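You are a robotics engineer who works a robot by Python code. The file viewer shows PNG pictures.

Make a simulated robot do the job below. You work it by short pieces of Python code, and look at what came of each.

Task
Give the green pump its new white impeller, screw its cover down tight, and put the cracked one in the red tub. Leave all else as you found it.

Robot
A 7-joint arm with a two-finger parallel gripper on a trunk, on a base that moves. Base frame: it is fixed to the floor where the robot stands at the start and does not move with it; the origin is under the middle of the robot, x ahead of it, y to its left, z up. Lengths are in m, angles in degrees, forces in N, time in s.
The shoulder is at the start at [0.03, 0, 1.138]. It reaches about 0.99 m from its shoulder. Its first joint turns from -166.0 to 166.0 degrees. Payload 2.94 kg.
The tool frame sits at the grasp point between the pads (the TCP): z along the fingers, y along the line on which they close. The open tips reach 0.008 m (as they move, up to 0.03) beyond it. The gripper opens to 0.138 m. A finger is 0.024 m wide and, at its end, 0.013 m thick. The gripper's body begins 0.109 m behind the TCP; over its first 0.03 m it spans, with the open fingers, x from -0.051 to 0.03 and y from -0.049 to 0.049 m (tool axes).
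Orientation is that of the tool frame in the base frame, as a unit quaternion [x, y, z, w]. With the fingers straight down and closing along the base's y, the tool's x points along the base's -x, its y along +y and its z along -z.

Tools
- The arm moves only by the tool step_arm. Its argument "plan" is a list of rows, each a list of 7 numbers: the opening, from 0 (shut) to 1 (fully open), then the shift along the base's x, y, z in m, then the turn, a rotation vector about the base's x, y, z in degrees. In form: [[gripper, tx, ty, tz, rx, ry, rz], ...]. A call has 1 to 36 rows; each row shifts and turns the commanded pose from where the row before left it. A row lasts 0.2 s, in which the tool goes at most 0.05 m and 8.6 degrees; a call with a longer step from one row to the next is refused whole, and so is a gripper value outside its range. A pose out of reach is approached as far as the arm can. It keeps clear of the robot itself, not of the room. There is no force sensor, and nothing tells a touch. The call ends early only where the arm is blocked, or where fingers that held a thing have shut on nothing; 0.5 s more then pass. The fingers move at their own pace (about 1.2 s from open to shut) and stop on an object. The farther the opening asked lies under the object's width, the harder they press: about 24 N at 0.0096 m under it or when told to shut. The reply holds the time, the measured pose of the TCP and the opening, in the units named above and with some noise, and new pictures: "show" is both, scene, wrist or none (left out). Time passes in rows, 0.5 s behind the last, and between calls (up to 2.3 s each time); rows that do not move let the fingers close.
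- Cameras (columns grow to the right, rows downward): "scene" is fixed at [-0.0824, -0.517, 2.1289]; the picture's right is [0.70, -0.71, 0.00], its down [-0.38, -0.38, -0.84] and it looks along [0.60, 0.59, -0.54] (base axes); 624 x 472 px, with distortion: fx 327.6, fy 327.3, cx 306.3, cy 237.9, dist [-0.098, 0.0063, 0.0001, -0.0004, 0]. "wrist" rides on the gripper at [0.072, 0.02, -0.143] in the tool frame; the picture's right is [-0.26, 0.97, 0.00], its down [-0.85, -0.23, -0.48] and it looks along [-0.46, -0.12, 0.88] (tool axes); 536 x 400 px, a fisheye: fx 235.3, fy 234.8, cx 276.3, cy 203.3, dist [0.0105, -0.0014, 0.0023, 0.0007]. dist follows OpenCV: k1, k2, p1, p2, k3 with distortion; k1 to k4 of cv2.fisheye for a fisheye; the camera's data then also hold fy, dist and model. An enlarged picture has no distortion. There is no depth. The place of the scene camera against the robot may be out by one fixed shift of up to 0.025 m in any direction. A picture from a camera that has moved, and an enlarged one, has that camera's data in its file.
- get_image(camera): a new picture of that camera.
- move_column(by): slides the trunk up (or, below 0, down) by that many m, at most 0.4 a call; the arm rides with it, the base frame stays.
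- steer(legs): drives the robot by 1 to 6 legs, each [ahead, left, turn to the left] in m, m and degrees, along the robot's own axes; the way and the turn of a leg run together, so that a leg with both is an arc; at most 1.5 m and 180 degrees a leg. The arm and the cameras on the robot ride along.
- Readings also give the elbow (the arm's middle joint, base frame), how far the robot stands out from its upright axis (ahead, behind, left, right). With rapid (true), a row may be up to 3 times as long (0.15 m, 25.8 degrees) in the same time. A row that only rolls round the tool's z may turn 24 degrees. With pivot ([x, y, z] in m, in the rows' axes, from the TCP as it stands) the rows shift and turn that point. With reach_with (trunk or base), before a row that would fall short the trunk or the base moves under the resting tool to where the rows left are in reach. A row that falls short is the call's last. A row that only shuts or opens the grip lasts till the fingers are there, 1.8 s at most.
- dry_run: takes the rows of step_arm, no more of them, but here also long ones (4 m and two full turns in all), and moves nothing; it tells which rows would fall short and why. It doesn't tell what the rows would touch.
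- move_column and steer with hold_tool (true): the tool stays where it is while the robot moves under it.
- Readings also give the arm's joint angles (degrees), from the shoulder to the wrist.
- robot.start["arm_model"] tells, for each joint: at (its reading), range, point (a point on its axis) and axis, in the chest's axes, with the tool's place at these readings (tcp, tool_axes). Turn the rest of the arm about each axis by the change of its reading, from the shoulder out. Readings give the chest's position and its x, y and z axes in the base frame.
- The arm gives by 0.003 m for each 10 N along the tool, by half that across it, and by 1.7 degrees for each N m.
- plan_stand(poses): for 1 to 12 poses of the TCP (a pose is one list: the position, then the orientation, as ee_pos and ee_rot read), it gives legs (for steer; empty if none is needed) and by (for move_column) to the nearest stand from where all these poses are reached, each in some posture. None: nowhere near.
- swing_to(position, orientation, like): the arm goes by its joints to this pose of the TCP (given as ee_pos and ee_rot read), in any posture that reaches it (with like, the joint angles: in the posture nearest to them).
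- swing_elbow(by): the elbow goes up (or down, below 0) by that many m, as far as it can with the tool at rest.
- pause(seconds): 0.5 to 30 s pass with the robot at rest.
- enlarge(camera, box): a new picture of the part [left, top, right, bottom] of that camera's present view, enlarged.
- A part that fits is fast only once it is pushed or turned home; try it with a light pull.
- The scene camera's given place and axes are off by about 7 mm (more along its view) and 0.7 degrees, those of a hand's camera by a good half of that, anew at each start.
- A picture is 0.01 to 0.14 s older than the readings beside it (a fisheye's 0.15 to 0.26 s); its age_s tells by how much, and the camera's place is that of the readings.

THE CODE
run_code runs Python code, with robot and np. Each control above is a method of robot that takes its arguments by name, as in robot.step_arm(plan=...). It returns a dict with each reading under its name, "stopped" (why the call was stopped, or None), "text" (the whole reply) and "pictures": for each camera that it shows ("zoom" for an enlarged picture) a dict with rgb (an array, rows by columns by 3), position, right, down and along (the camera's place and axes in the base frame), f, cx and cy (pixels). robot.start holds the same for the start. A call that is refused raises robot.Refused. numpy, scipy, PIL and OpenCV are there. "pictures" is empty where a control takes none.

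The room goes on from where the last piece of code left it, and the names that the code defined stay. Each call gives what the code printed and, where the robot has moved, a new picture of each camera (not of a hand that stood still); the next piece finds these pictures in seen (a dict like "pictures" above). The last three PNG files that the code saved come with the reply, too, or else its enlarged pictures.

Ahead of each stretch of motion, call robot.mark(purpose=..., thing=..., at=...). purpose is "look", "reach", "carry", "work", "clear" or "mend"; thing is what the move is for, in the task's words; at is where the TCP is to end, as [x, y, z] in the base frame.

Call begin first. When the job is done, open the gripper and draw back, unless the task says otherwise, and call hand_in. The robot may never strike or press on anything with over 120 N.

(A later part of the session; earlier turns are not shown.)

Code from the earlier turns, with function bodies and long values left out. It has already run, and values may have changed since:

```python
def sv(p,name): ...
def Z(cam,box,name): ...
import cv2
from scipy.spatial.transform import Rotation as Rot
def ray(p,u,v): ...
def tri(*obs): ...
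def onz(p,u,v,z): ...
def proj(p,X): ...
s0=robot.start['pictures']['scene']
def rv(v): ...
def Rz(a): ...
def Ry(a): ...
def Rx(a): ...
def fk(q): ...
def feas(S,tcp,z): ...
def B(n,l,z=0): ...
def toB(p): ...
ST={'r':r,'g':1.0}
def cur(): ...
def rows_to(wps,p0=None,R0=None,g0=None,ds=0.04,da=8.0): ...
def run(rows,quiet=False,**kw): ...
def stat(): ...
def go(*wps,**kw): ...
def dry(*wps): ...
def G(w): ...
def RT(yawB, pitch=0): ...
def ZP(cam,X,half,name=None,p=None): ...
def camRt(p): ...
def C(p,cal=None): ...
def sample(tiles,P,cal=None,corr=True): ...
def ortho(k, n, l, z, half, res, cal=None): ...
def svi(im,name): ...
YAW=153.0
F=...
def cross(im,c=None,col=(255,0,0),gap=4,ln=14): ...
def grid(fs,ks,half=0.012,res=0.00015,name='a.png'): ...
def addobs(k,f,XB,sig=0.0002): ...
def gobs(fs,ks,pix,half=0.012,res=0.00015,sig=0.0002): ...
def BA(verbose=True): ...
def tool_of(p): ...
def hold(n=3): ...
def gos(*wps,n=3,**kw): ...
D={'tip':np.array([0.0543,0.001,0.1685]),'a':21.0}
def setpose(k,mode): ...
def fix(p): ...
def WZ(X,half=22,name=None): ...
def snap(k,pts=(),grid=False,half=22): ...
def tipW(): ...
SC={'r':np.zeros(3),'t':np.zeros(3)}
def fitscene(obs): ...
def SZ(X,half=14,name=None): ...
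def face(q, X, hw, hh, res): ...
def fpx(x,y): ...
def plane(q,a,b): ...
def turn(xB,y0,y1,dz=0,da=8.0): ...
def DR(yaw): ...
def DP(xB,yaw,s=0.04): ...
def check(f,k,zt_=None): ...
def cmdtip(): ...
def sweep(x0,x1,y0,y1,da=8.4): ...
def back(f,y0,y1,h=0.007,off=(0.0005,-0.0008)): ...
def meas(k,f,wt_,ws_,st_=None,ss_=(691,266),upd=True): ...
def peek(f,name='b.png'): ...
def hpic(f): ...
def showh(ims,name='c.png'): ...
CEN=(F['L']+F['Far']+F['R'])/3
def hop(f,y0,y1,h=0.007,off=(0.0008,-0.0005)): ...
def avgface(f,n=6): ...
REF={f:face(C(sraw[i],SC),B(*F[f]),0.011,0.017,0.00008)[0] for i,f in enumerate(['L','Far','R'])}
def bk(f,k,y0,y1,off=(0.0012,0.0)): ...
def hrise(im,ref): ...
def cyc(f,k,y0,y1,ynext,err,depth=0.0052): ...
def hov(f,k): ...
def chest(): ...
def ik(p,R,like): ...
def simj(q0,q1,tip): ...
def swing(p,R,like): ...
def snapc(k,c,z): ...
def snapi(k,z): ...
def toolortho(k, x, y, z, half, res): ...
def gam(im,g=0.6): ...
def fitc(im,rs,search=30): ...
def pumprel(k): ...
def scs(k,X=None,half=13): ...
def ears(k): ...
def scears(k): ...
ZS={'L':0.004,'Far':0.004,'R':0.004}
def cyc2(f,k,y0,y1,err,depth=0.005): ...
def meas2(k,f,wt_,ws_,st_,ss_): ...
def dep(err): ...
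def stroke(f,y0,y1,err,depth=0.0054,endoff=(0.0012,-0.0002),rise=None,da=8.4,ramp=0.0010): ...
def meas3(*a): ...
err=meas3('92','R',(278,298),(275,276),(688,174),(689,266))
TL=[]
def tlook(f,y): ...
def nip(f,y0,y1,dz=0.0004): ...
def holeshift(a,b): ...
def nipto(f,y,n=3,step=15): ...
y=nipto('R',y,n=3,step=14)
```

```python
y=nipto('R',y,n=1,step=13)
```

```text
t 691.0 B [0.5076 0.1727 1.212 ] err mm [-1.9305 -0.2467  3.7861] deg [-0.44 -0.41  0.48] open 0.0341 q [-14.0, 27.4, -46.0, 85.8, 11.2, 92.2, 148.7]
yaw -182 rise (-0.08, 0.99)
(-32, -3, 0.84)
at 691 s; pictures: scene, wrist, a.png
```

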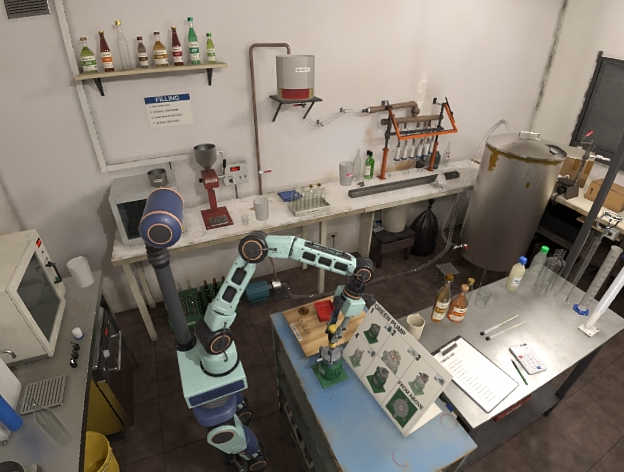

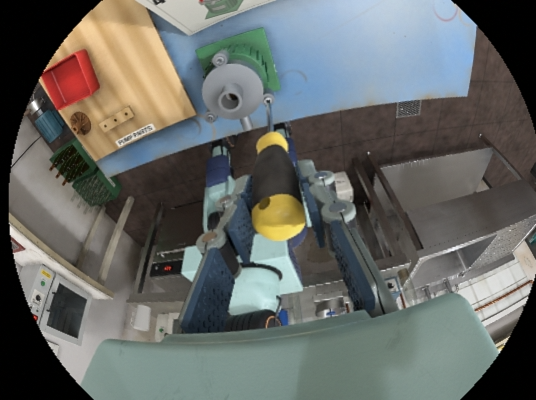

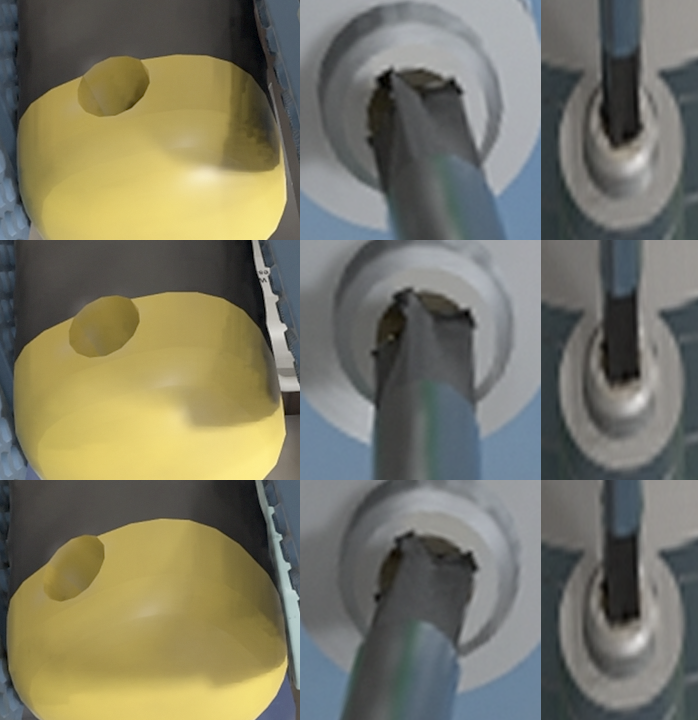

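```python
ZS['R']=-0.0001
c=cmdtip(); r=gos(DP([c[0],c[1],F['R'][2]+0.006],y,0.0065),n=0)
r=hop('Far',y,120,h=0.006,off=(0.0018,-0.0008)); hov('Far','93'); WZ(cur()[0],50,'c.png');
```

```text
t 692.1 B [0.5075 0.1749 1.2227] err mm [-1.1305  1.8533  0.3245] deg [-0.01 -0.11 -0.17] open 0.0341 q [-13.9, 27.2, -46.2, 84.3, 11.2, 94.5, 149.3]
t 700.3 B [0.574  0.2079 1.224 ] err mm [-2.3444  1.0219  1.532 ] deg [ 0.06  0.08 -0.32] open 0.0341 q [3.2, 28.2, -28.0, 77.1, 23.9, 94.3, -151.4]
tip-screw mm [-1.0404 -0.5977  7.5374] px tip [278. 298.] screw [267.8467 278.1832]
at 700 s; pictures: scene, wrist, a.png, c.png
```

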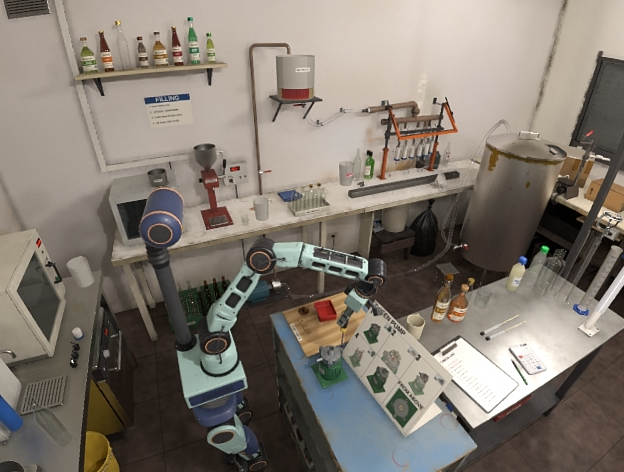

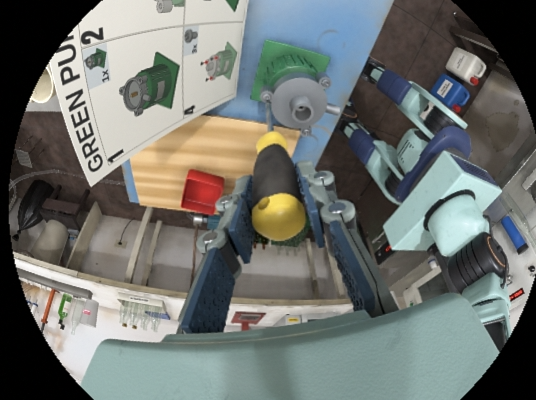

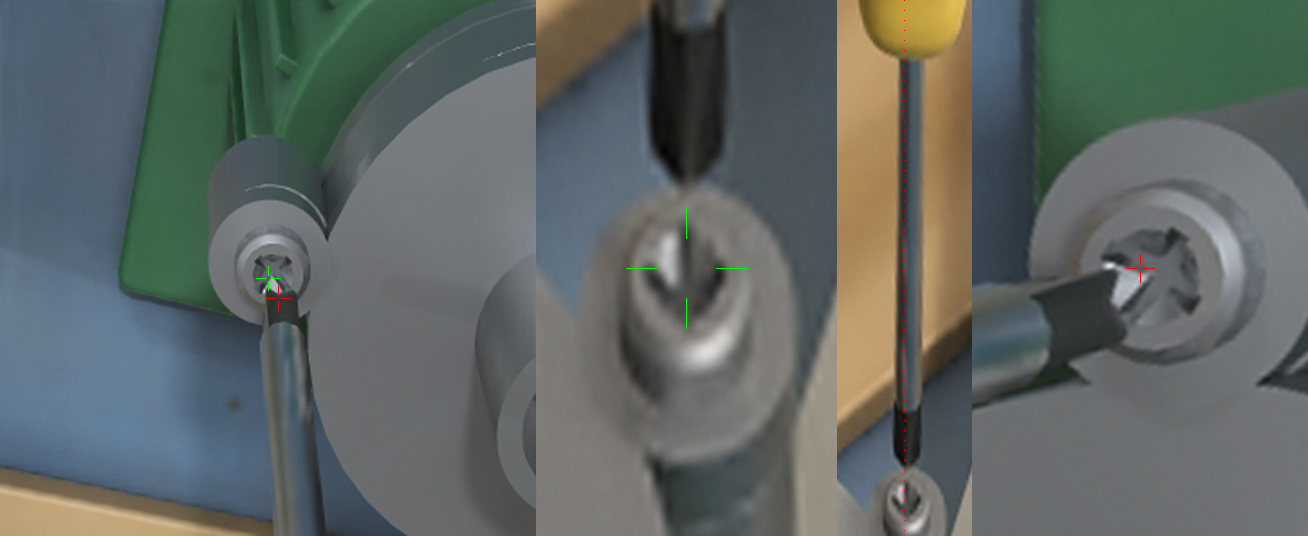

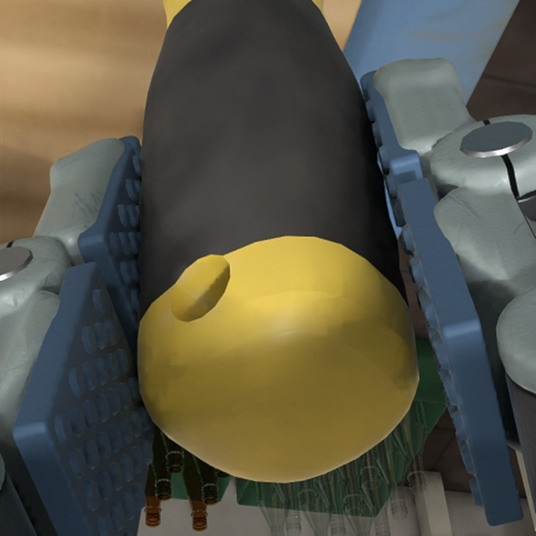

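```python
err=meas3('93','Far',(278.5,288),(272,275),(687,180),(688,270)); D['a']=19.3; D['ref']=D['tip']-[0.0015,0,0]
robot.mark(purpose='work',thing='tighten the far cover screw',at=DP(F['Far'],-30)[0].tolist())
def holeshift(a,b):
    ga=cv2.GaussianBlur(cv2.cvtColor(a[:,:300],cv2.COLOR_RGB2GRAY),(0,0),1.2);gb=cv2.GaussianBlur(cv2.cvtColor(b[:,:300],cv2.COLOR_RGB2GRAY),(0,0),1.2)
    m=cv2.matchTemplate(gb,ga[40:130,30:115],cv2.TM_CCOEFF_NORMED); y,x=np.unravel_index(m.argmax(),m.shape); return int(x-30),int(y-40),round(float(m.max()),2)
tlook('Far',120)
r=stroke('Far',120,0,err,depth=0.0056,rise=-0.00027); tlook('Far',0)
y=nipto('Far',0,n=1,step=16)
```

```text
tip rel mm [-0.4298 -1.1987  8.283 ] miss 0.96 tool tip [0.0566 0.0048 0.1704] was [0.0571 0.0048 0.1715] reading shift [0.4774 0.5708 0.    ]
a 19.787459402946112 true-cmd mm [-2.4315  0.7934  2.6962]
yaw 120 rise (0.0, 0.98)
t 704.9 B [0.5676 0.214  1.2123] err mm [-2.062   1.3516  2.2793] deg [-0.03 -0.21  0.56] open 0.0341 q [-23.2, 1.9, -40.0, 112.2, 7.2, 47.3, -21.1]
yaw 0 rise (-0.32, 0.97)
t 706.3 B [0.569  0.2158 1.2127] err mm [-0.7369  1.9756  2.8793] deg [ 0.05 -0.44  1.  ] open 0.0341 q [-25.8, 1.7, -38.7, 112.3, -1.8, 46.9, 3.6]
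yaw -16 rise (-0.4, 0.98)
(-5, -1, 0.96)
at 706 s; pictures: scene, wrist, a.png
```

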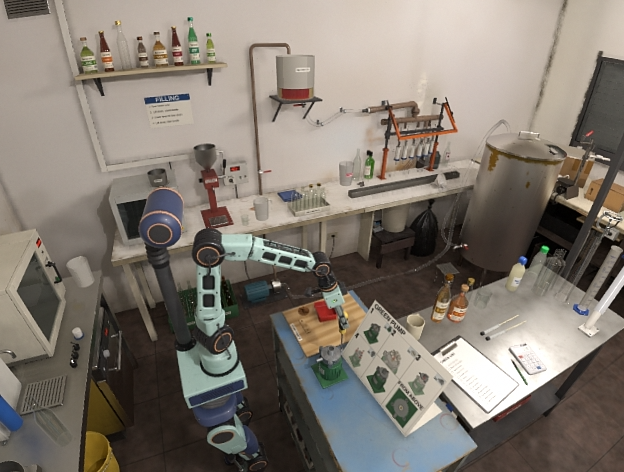

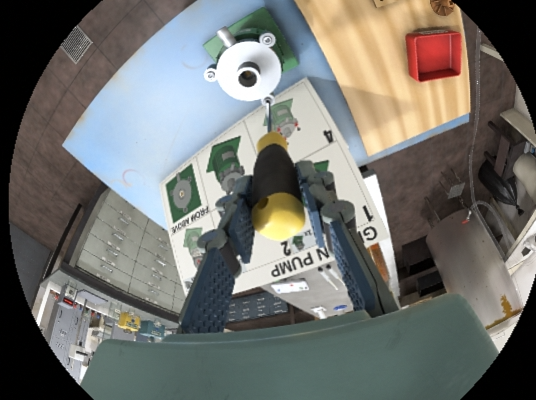

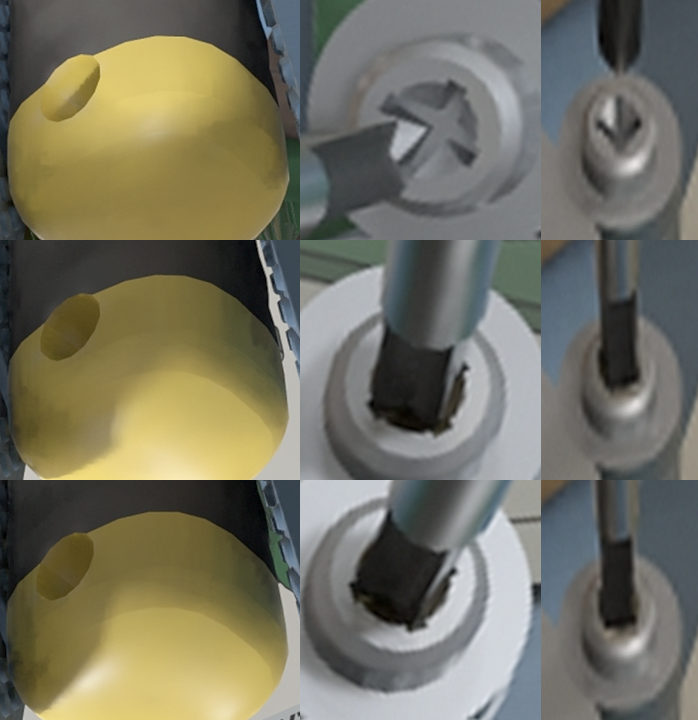

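```python
y=nipto('Far',y,n=1,step=14)
```

```text
t 707.5 B [0.5689 0.216  1.2121] err mm [-1.3538  1.8187  2.4793] deg [ 0.11 -0.42  0.64] open 0.0327 q [-27.7, 3.0, -37.9, 111.2, -7.8, 48.8, 23.8]
yaw -30 rise (-0.4, 0.96)
(-7, -10, 0.85)
at 707 s; pictures: scene, wrist, a.png
```

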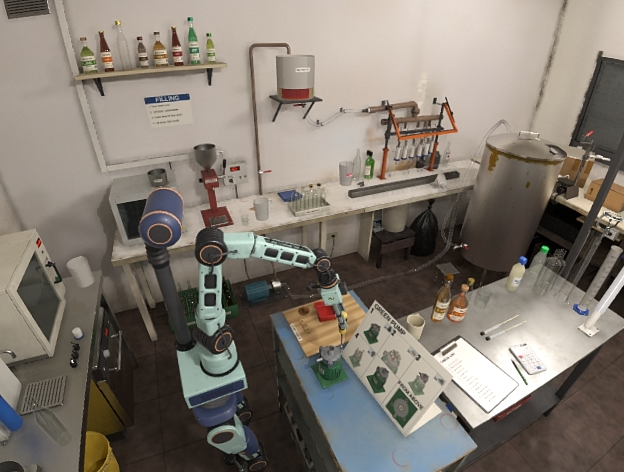

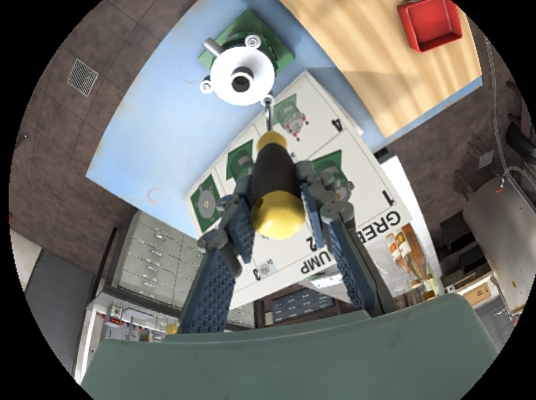

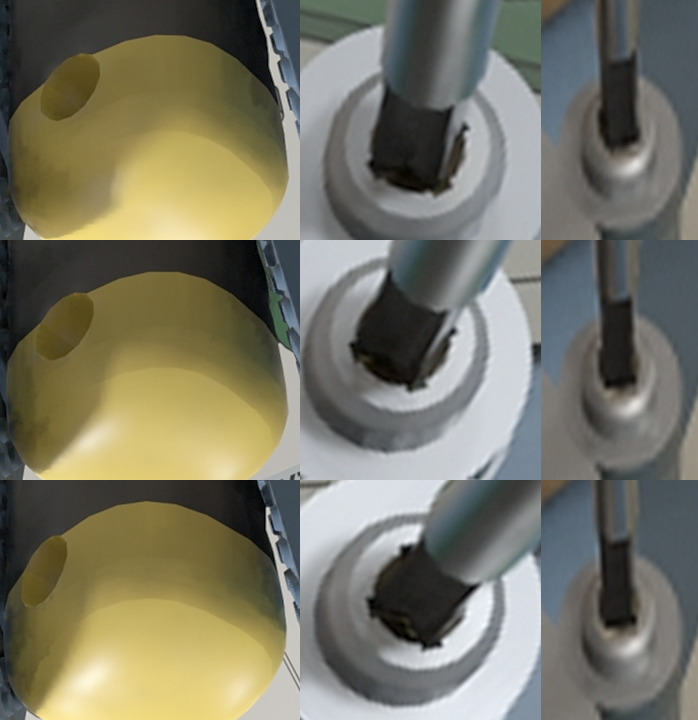

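```python
ZS['Far']=-0.0001
c=cmdtip(); r=gos(DP([c[0],c[1],F['Far'][2]+0.007],y,0.0065),n=1)
g=WZ(cur()[0],50)['rgb']; s_=SZ(cur()[0]+[0,0,-0.02],20)['rgb']
svi(np.hstack([g[:471],s_]),'c.png'); hov('Far','94')
```

```text
t 709.3 B [0.5685 0.2142 1.2214] err mm [-2.3538  0.2187 -2.2246] deg [-0.13 -0.14 -0.2 ] open 0.0327 q [-28.0, 2.3, -37.6, 110.0, -9.0, 50.8, 25.5]
tip-screw mm [-1.9439 -1.1154  4.8855] px tip [259.6 288. ] screw [273.6265 277.464 ]
at 709 s; pictures: scene, wrist, c.png, a.png
```

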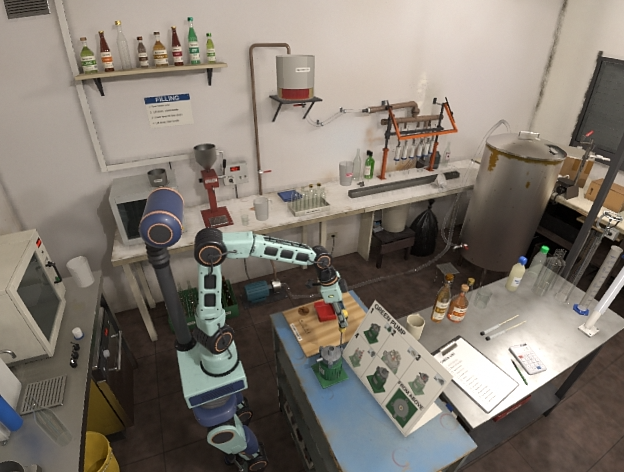

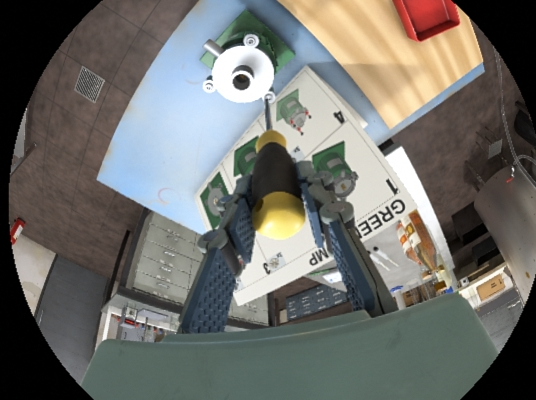

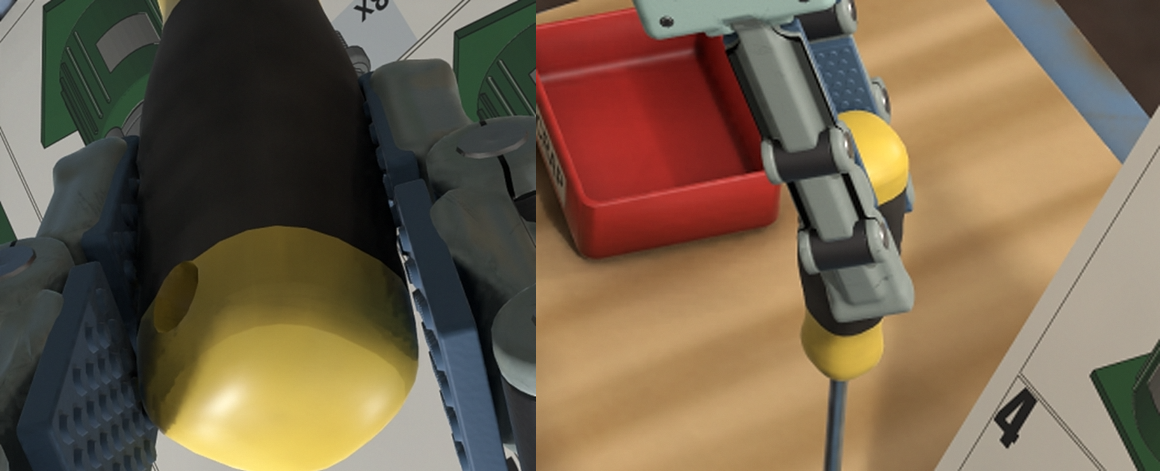

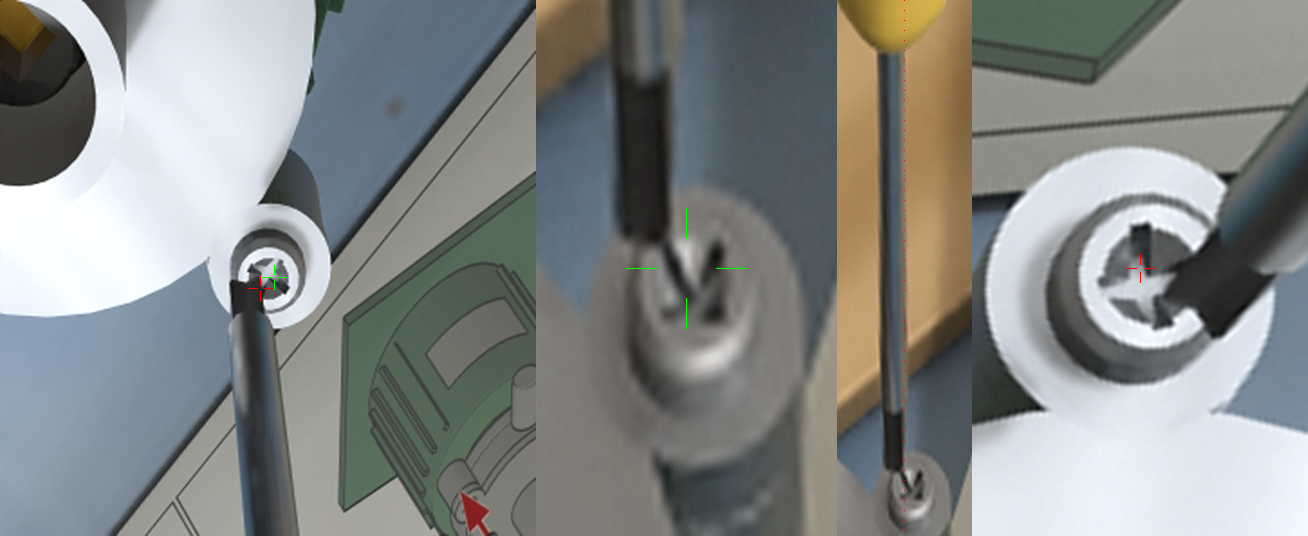

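```python
_=meas2('94','Far',(247,280),(270,277),(643,240),(693,278)); D['a']=19.0; D['b']=1.4
r=hop('L',y,96,h=0.008,off=(0.0022,-0.0008)); hov('L','95')
```

```text
tip rel mm [-4.683  -0.5105  7.1811] miss 0.84 tool tip [0.059  0.0034 0.1684] was [0.0585 0.0033 0.1715] reading shift [0.4181 0.3103 0.    ]
a 19.666823667973176 true-cmd mm [-2.5707  0.2555  0.5164]
t 713.8 B [0.5026 0.2504 1.2248] err mm [-2.4261  0.4913 -0.4419] deg [ 0.18  0.1  -0.24] open 0.0327 q [-18.4, 10.9, -46.6, 102.3, 24.8, 81.1, -130.2]
tip-screw mm [-0.7251 -0.7992  7.5579] px tip [275.7 290.9] screw [269.7163 275.9474]
at 714 s; pictures: scene, wrist, a.png
```

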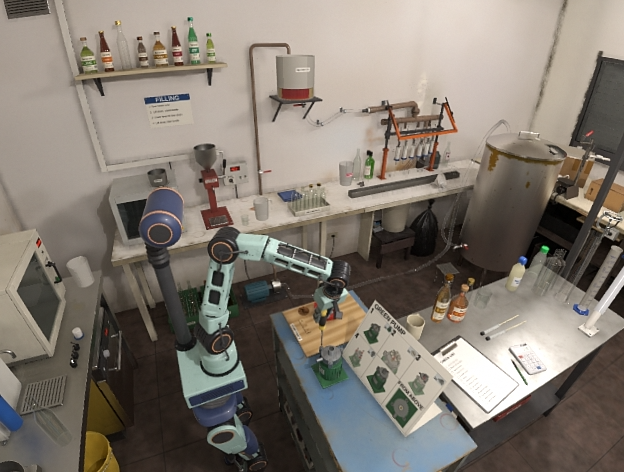

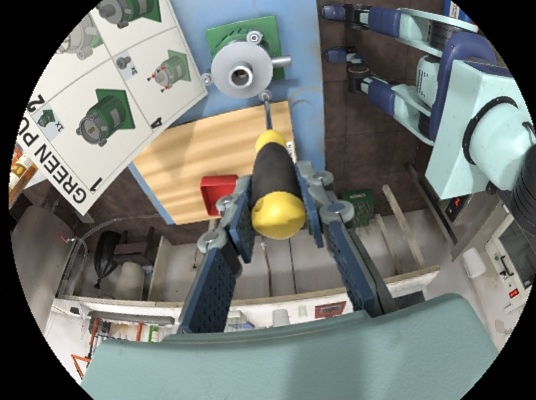

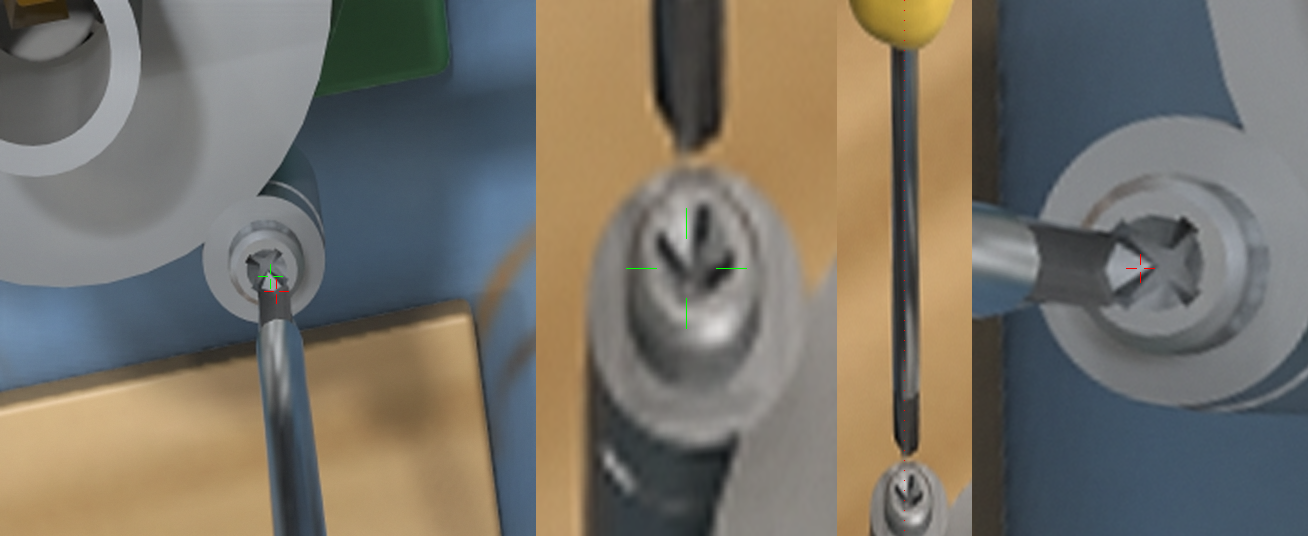

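```python
err=meas3('95','L',(272,286),(268,270),(689,147),(697,255)); D['ref']=D['tip']-[0.001,0,0]
robot.mark(purpose='work',thing='tighten the left cover screw',at=DP(F['L'],-95)[0].tolist())
def holeshift(a,b):
    ga=cv2.GaussianBlur(cv2.cvtColor(a[:,:300],cv2.COLOR_RGB2GRAY),(0,0),1.2);gb=cv2.GaussianBlur(cv2.cvtColor(b[:,:300],cv2.COLOR_RGB2GRAY),(0,0),1.2)
    m=cv2.matchTemplate(gb,ga[45:135,18:85],cv2.TM_CCOEFF_NORMED); y,x=np.unravel_index(m.argmax(),m.shape); return int(x-18),int(y-45),round(float(m.max()),2)
tlook('L',96)
r=stroke('L',96,-64,err,depth=0.0056,rise=-0.0004,endoff=(0.0028,-0.0002)); tlook('L',-64)
y=nipto('L',-64,n=1,step=17)
```

```text
tip rel mm [-0.875  -1.326  10.2702] miss 1.08 tool tip [0.0589 0.0035 0.1685] was [0.0593 0.003  0.1715] reading shift [-0.0852  0.8499  0.    ]
a 19.13634043542657 true-cmd mm [-3.4713  0.1296  2.501 ]
yaw 96 rise (0.8, 0.96)
STOPPED time: 718.6
ee_pos: [0.5616, 0.053, 1.2125]
ee_rot: [0.397, 0.902, -0.077, 0.15]
opening: 0.0327
joint angles: [-18.1, -9.5, -20.5, 122.8, -15.9, 49.8, 32.6]
elbow: [0.1935, 0.2501, 1.5778]
joints allow a turn about the tool's z of: [0.0, -250.0]
trunk travel left (down, up): [-0.438, 0.015]
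robot x, y, heading: [0.1946, 0.2716, -21.0]
stands out: [0.451, 0.283, 0.283, 0.283]
chest position: [0.1953, 0.2713, 1.218]
chest axes: [[0.934, -0.3573, -0.0002], [0.3573, 0.934, -0.0001], [0.0002, 0.0001, 1.0]]
stopped in row 18: the arm was blocked (arm near the robot's body); the commanded pose is now the measured one
t 718.6 B [0.504  0.2534 1.2125] err mm [-2.9244  0.991   2.0248] deg [-0.17 -0.24 37.6 ] open 0.0327 q [-18.1, -9.5, -20.5, 122.8, -15.9, 49.8, 32.6]
yaw -64 rise (0.4, 0.96)
STOPPED time: 719.7
ee_pos: [0.5615, 0.0529, 1.2125]
ee_rot: [0.427, 0.888, -0.082, 0.147]
opening: 0.0327
joint angles: [-17.5, -9.0, -19.3, 122.3, -16.9, 50.6, 37.4]
elbow: [0.1994, 0.2502, 1.5766]
joints allow a turn about the tool's z of: [0.0, -250.0]
trunk travel left (down, up): [-0.438, 0.015]
robot x, y, heading: [0.1946, 0.2716, -21.0]
stands out: [0.452, 0.283, 0.283, 0.283]
chest position: [0.1952, 0.2713, 1.2181]
chest axes: [[0.934, -0.3573, -0.0001], [0.3573, 0.934, -0.0001], [0.0001, 0.0, 1.0]]
stopped in row 4: the arm was blocked (arm near the robot's body); the commanded pose is now the measured one
t 719.7 B [0.5039 0.2533 1.2125] err mm [-3.0741  1.2052  2.2248] deg [-0.19 -0.19 50.75] open 0.0327 q [-17.5, -9.0, -19.3, 122.3, -16.9, 50.6, 37.4]
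yaw -81 rise (0.4, 0.96)
(0, 0, 0.99)
at 720 s; pictures: scene, wrist, a.png
```

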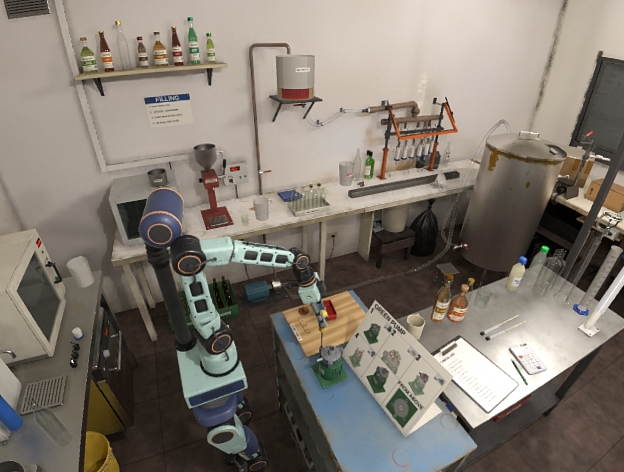

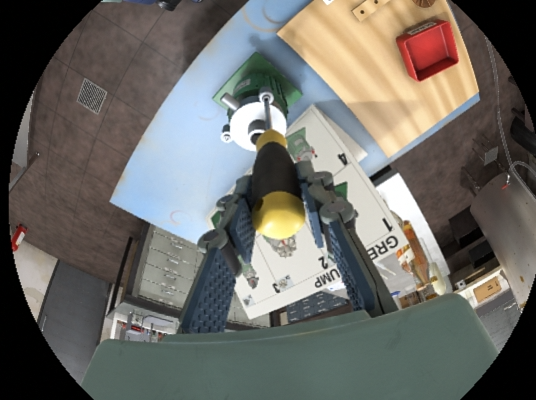

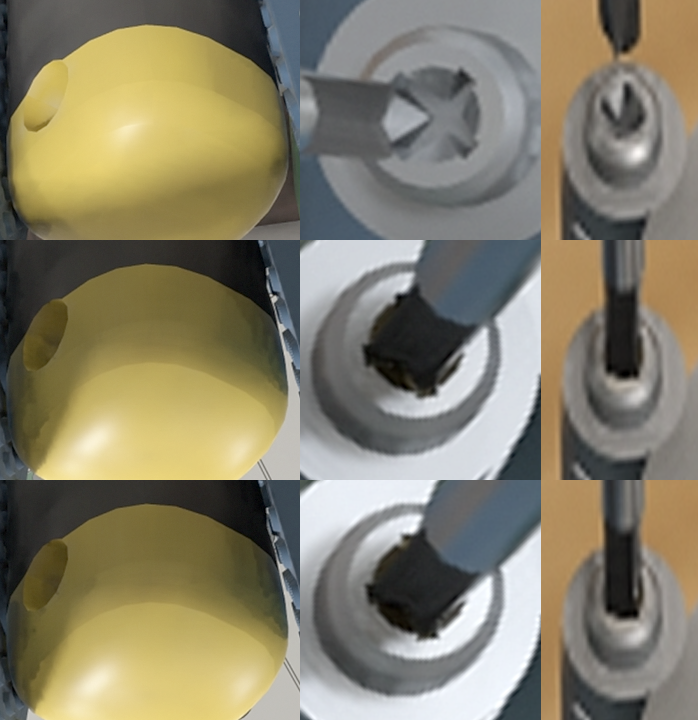

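```python
ST['p'],ST['R']=cur()
v=np.degrees(Rot.from_matrix(ST['R']@DR(-30).T).as_rotvec()); y=-30+v[2]; print(v,y,cmdtip()-F['L'])
def spin(y0,y1,dz=0.0,da=5):
    tp=ST['p']+ST['R']@D['tip']-[0,0,dz]; R0=ST['R']; n=int(np.ceil(abs(y1-y0)/da))
    return [(tp-Rz((y1-y0)*i/n)@R0@D['tip'],Rz((y1-y0)*i/n)@R0,None) for i in range(0,n+1)]
print(robot.dry_run(plan=rows_to(spin(y,-95,0.002)))['text'])
Z('scene',[130,200,250,300],'a.png');
```

```text
[-0.0884 -0.2408 -0.2535] -30.253541609383202 [ 0.0006  0.     -0.0046]
every row is in reach
at 720 s; pictures: scene, wrist, a.png
```

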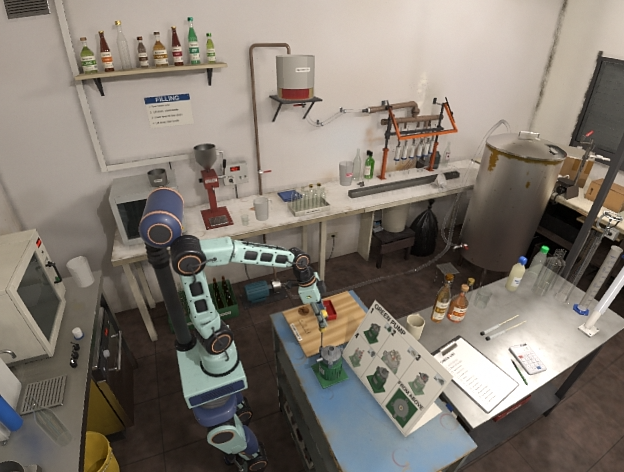

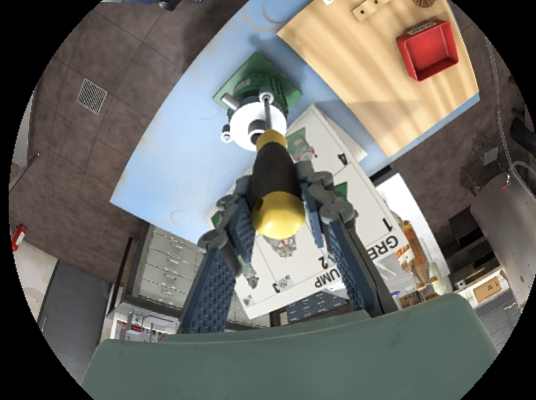

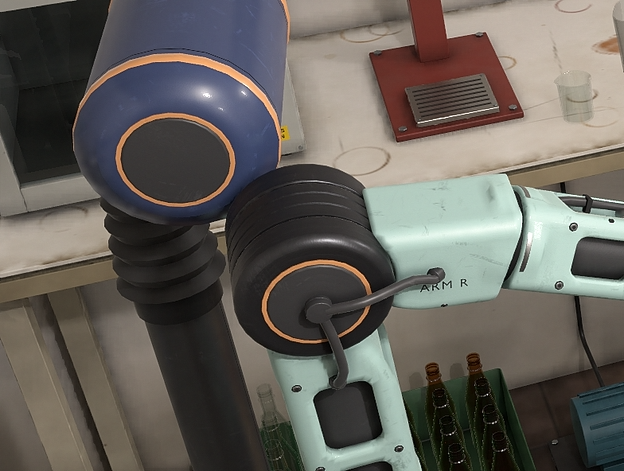

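```python
def nip2(f,y0,y1,dz):
    r=run(rows_to(spin(y0,y1,dz))+hold(1))
    if r['stopped']: ST['p'],ST['R']=cur()
    yy=y0+np.degrees(Rot.from_matrix(ST['R']@DR(y0).T).as_rotvec())[2]; tlook(f,yy); print(holeshift(TL[-2],TL[-1])); return yy
y=nip2('L',y,-75,0.002)
```

```text
STOPPED time: 720.5
ee_pos: [0.5615, 0.053, 1.2125]
ee_rot: [0.427, 0.888, -0.081, 0.148]
opening: 0.0327
joint angles: [-17.5, -9.0, -19.2, 122.4, -16.9, 50.5, 37.4]
elbow: [0.2012, 0.2488, 1.579]
joints allow a turn about the tool's z of: [0.0, -250.0]
trunk travel left (down, up): [-0.438, 0.015]
robot x, y, heading: [0.1946, 0.2716, -21.0]
stands out: [0.452, 0.283, 0.283, 0.283]
chest position: [0.1951, 0.2713, 1.2181]
chest axes: [[0.934, -0.3573, 0.0001], [0.3573, 0.934, 0.0], [0.0, 0.0, 1.0]]
stopped in row 2: the arm was blocked (arm near the robot's body); the commanded pose is now the measured one
t 720.5 B [0.5039 0.2533 1.2125] err mm [-0.8142  0.3626  2.    ] deg [-0.01 -0.16 44.77] open 0.0327 q [-17.5, -9.0, -19.2, 122.4, -16.9, 50.5, 37.4]
yaw -30.227509436005583 rise (0.4, 0.96)
(0, 0, 1.0)
at 720 s; pictures: scene, wrist, a.png
```

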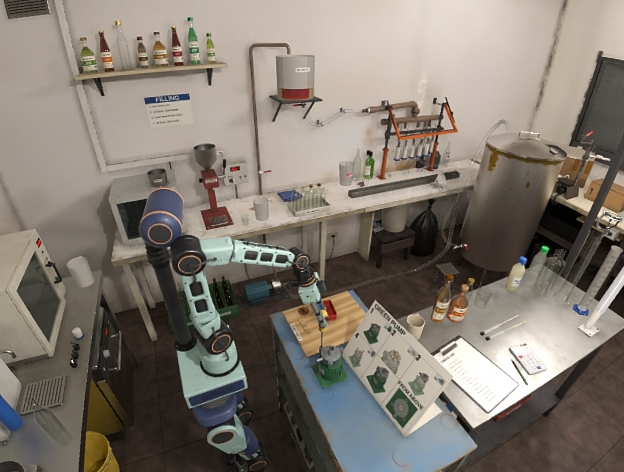

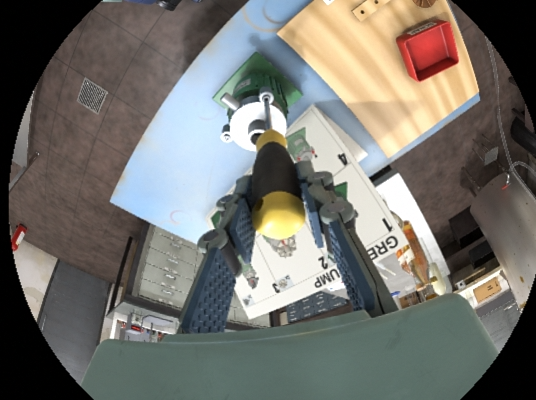

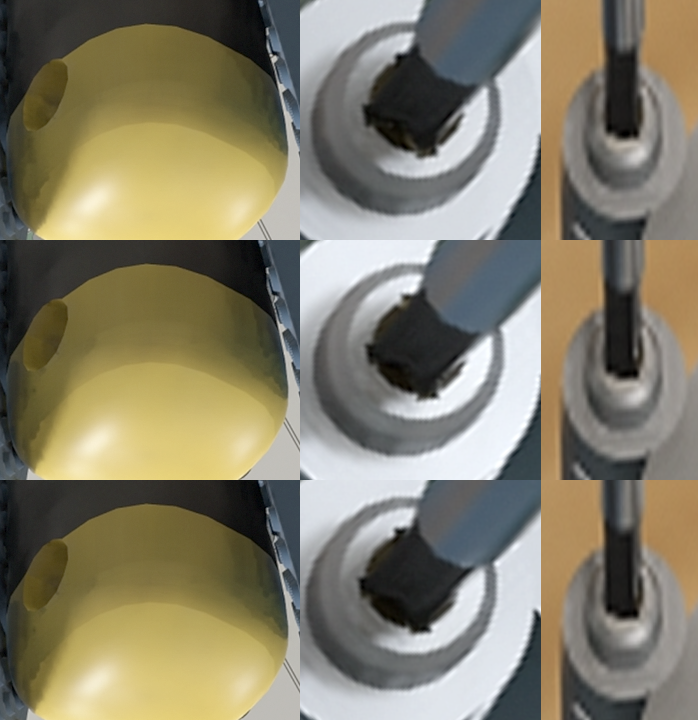

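```python
robot.mark(purpose='mend',thing='elbow clear of the head, to finish the left screw',at=cur()[0].tolist())
r=robot.swing_elbow(by=-0.025); ST['r']=r; print(r['text']); print(toB(r['elbow'])); stat(); tlook('L',y)
```

```text
time: 722.4
ee_pos: [0.5615, 0.0526, 1.2125]
ee_rot: [0.427, 0.888, -0.081, 0.148]
opening: 0.0327
joint angles: [-71.0, -21.9, -60.9, 122.3, -38.2, 59.2, 57.4]
elbow: [0.1711, 0.1503, 1.5593]
trunk travel left (down, up): [-0.438, 0.015]
robot x, y, heading: [0.1946, 0.2716, -21.0]
stands out: [0.452, 0.283, 0.283, 0.283]
chest position: [0.195, 0.2709, 1.2183]
chest axes: [[0.934, -0.3573, 0.0], [0.3573, 0.934, 0.0004], [-0.0001, -0.0003, 1.0]]
[0.1048 0.2022 1.5593]
t 722.4 B [0.504  0.253  1.2125] err mm [ 0.  -0.4  0. ] deg [0. 0. 0.] open 0.0327 q [-71.0, -21.9, -60.9, 122.3, -38.2, 59.2, 57.4]
yaw -30.227509436005583 rise (0.4, 0.96)
at 722 s; pictures: scene, wrist, a.png
```

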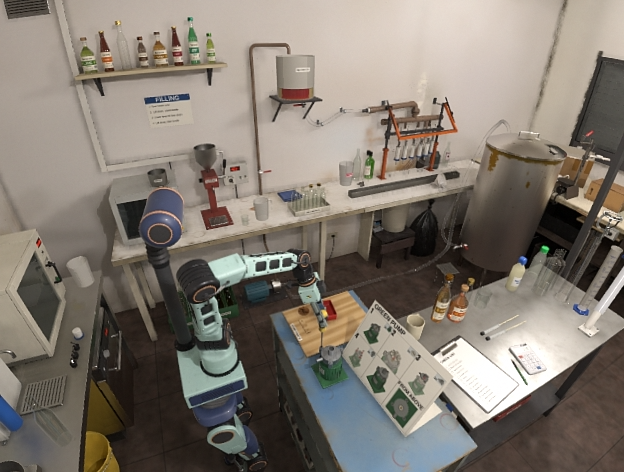

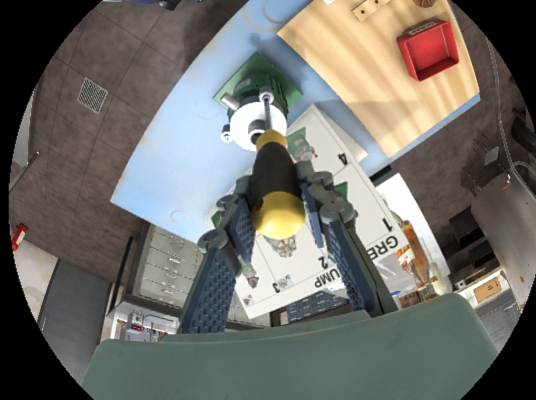

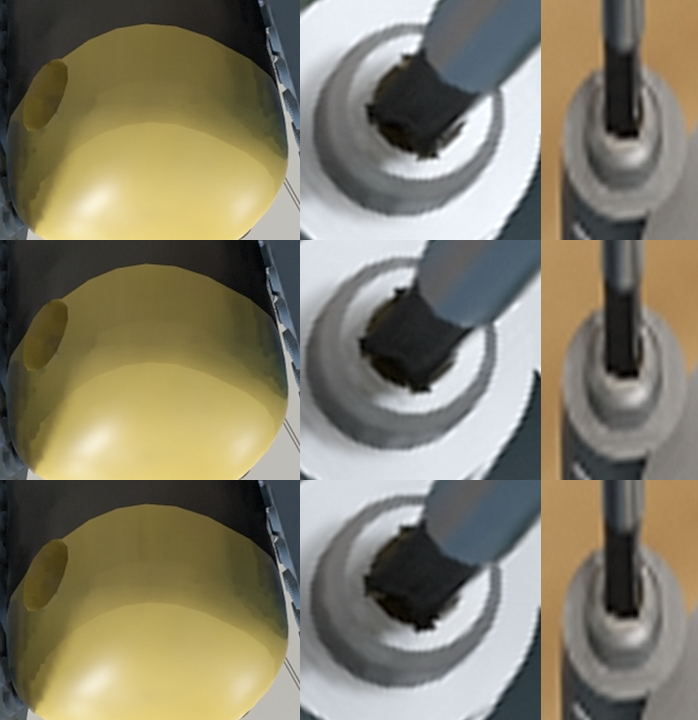

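```python
robot.mark(purpose='work',thing='tighten the left cover screw',at=DP(F['L'],-95)[0].tolist())
y=nip2('L',y,-75,0.0025)
```

```text
t 725.0 B [0.5042 0.2541 1.2118] err mm [-0.2353  0.4776  1.8   ] deg [ 0.19 -0.17  0.16] open 0.0327 q [-66.3, 1.5, -64.7, 113.1, -19.6, 64.0, 84.9]
yaw -74.99982065257095 rise (0.32, 0.95)
(0, -2, 0.97)
at 725 s; pictures: scene, wrist, a.png
```

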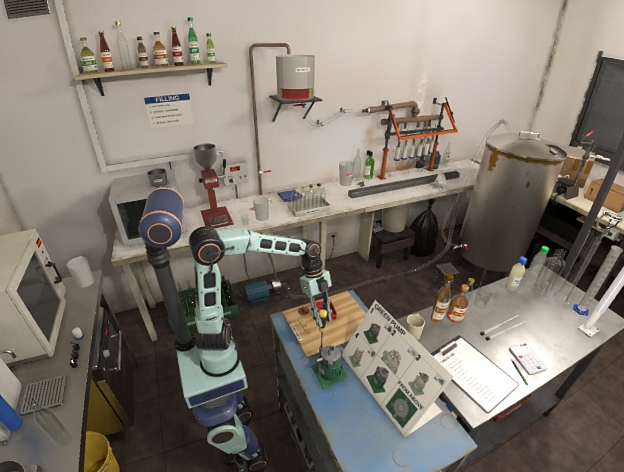

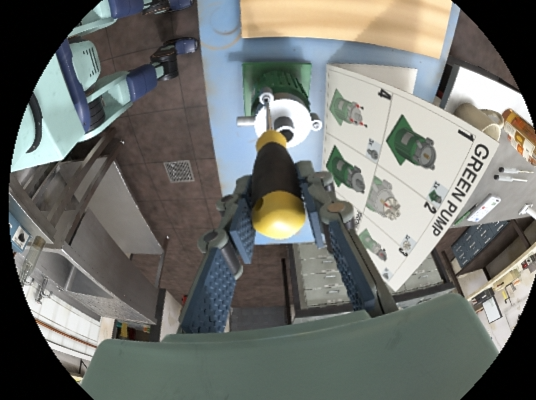

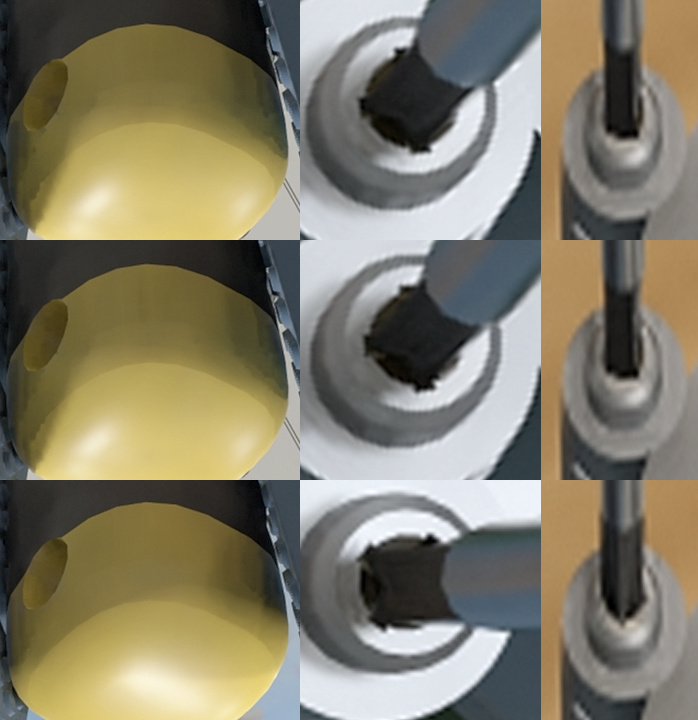

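```python
for i in range(3):
    o0=ST['r']['opening']; y=nip2('L',y,y-14,0.0003); hs=holeshift(TL[-2],TL[-1])
    if abs(hs[0])>=3 or abs(hs[1])>=4 or hs[2]<0.88 or abs(ST['r']['opening']-o0)>0.0006 or ST['r']['stopped']: break
```

```text
t 726.3 B [0.5069 0.2553 1.2117] err mm [2.4126 0.6746 2.    ] deg [ 0.11 -0.09  0.07] open 0.0327 q [-65.3, 10.0, -68.7, 109.1, -10.9, 67.3, 90.2]
yaw -88.99994488155853 rise (0.32, 0.96)
(0, -1, 0.99)
t 727.5 B [0.505  0.2538 1.2122] err mm [-0.1086  0.1298  2.8   ] deg [ 0.16 -0.25  0.82] open 0.0327 q [-60.6, 16.3, -68.7, 105.2, -4.1, 71.4, 96.2]
yaw -102.99994488204865 rise (0.32, 0.96)
(0, 0, 0.99)
t 728.9 B [0.505  0.2537 1.2122] err mm [-0.2856  0.2338  3.1   ] deg [ 0.02 -0.26  0.99] open 0.0327 q [-56.4, 21.6, -69.1, 101.5, 1.8, 76.1, 103.5]
yaw -116.99994488204865 rise (0.32, 0.96)
(0, 0, 0.99)
at 729 s; pictures: scene, wrist, a.png
```

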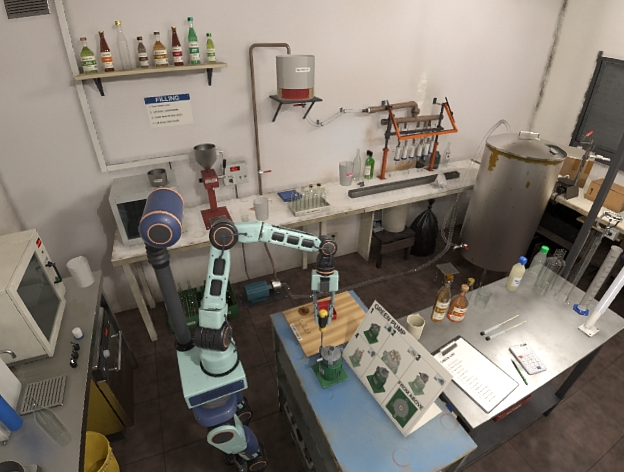

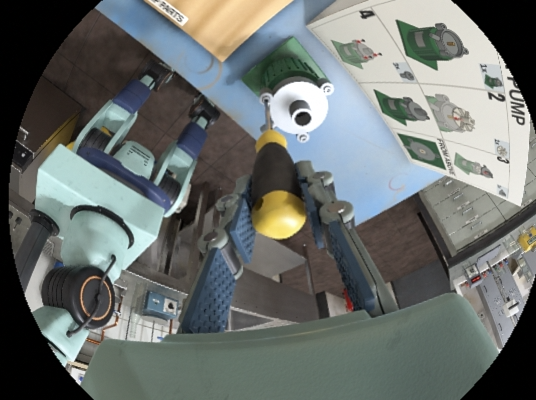

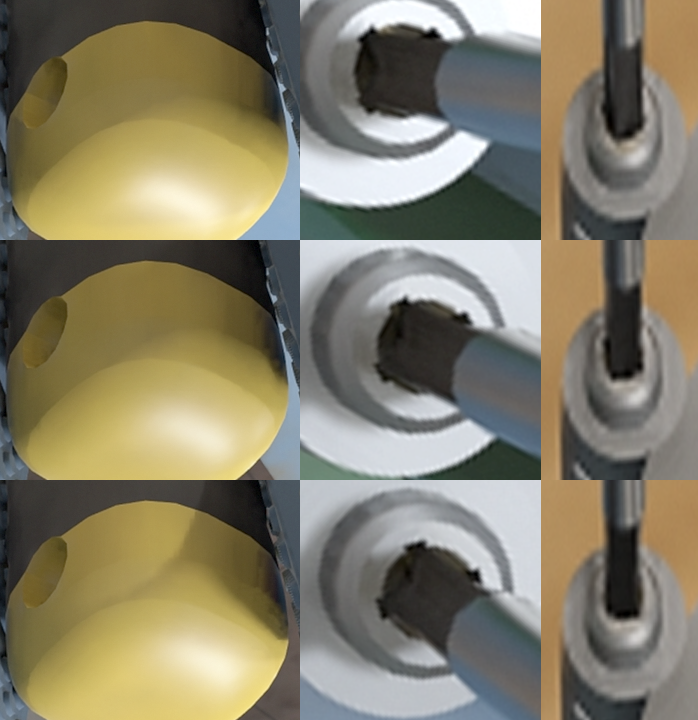

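```python
for i in range(2):
    o0=ST['r']['opening']; y=nip2('L',y,y-12,0.0002); hs=holeshift(TL[-2],TL[-1])
    if abs(hs[0])>=3 or abs(hs[1])>=4 or hs[2]<0.88 or abs(ST['r']['opening']-o0)>0.0006 or ST['r']['stopped']: break
SZ(B(CEN[0],CEN[1],0.98),30,'b.png');
```

```text
t 730.1 B [0.5075 0.2543 1.2117] err mm [2.1058 0.1385 2.8   ] deg [ 0.04 -0.18  1.46] open 0.0334 q [-52.7, 25.6, -69.4, 98.4, 6.5, 80.4, 109.8]
yaw -128.99995276636722 rise (0.32, 0.96)
(-1, 0, 0.99)
at 730 s; pictures: scene, wrist, a.png, b.png
```

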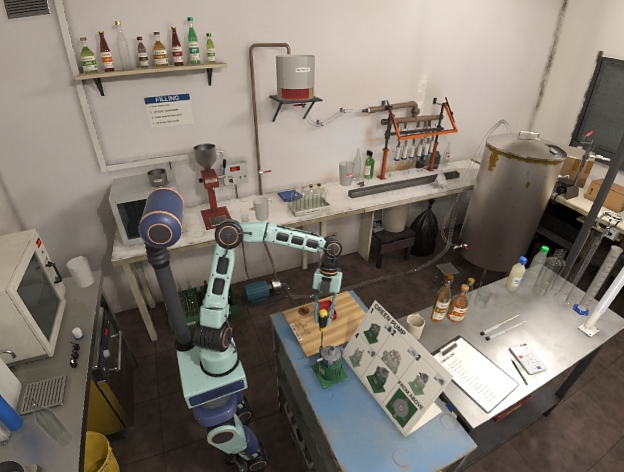

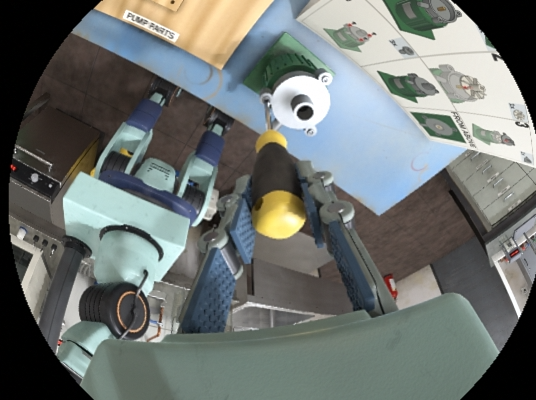

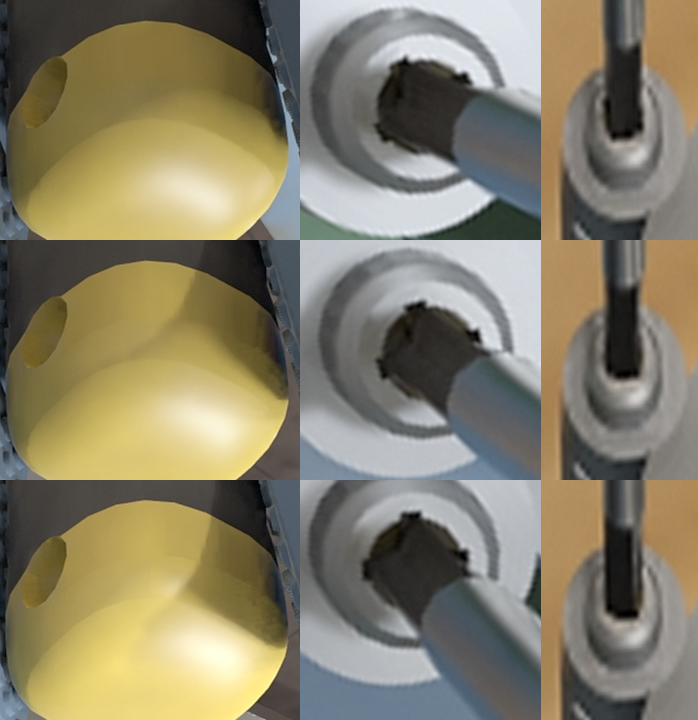

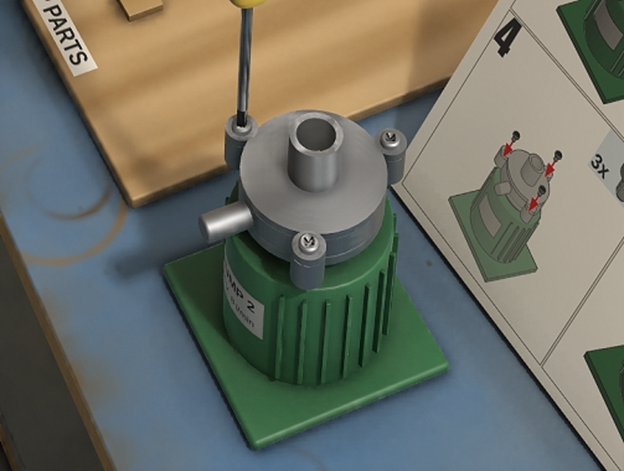

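```python
D['tip']=np.array([0.0595,0.003,0.171])
c=cmdtip(); r=go((ST['p']+[0,0,0.03],None,None,0.01),quiet=True)
snap('96',pts=[B(*F[f]) for f in ['L','Far','R']],half=14); FIN=SZ(B(*CEN),12,'c.png')
ST['p']=cur()[0]
dT=np.array([np.sin(np.radians(19)),np.sin(np.radians(1.4)),np.cos(np.radians(19))])
R0=RT(YAW,67); dW=R0@dT; RS4=rv(10*dW)@R0
ax=np.array([0.634,0.400,0.0]); axT=D['tip']-0.151*dT
corn=np.array([[sx*0.0125,sy*(0.0165+t),0.029] for sx in(-1,1) for sy in(-1,1) for t in (0,0.020)])
low=min((RS4@(cc-axT))[2] for cc in corn); ax[2]=0.9115-low; print('axis height at release',ax[2],toB(dW))
pS4=B(*ax)-RS4@axT
body=np.array([[-0.051,sy*0.049,z] for sy in(-1,1) for z in(-0.109,-0.139)]); print([toB(pS4+RS4@b).round(3) for b in body])
c=cmdtip()
W=sweep(c,[0.60,0.38,1.10],y,-50)+sweep([0.60,0.38,1.10],[0.61,0.41,1.04],-50,140)+[(B(0.58,0.42,1.11),RT(150,30),None),(pS4+[0,0,0.05],RS4,None),(pS4+[0,0,0.010],RS4,None,0.02)]
dry(*W[2:-3:3],*W[-3:])
```

```text
axis height at release 0.9389723727058524 [ 0.8777 -0.4747 -0.0698]
[array([0.523, 0.512, 0.944]), array([0.498, 0.524, 0.956]), array([0.478, 0.427, 0.927]), array([0.453, 0.438, 0.939])]
every row is in reach
at 731 s; pictures: scene, wrist, c.png
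```

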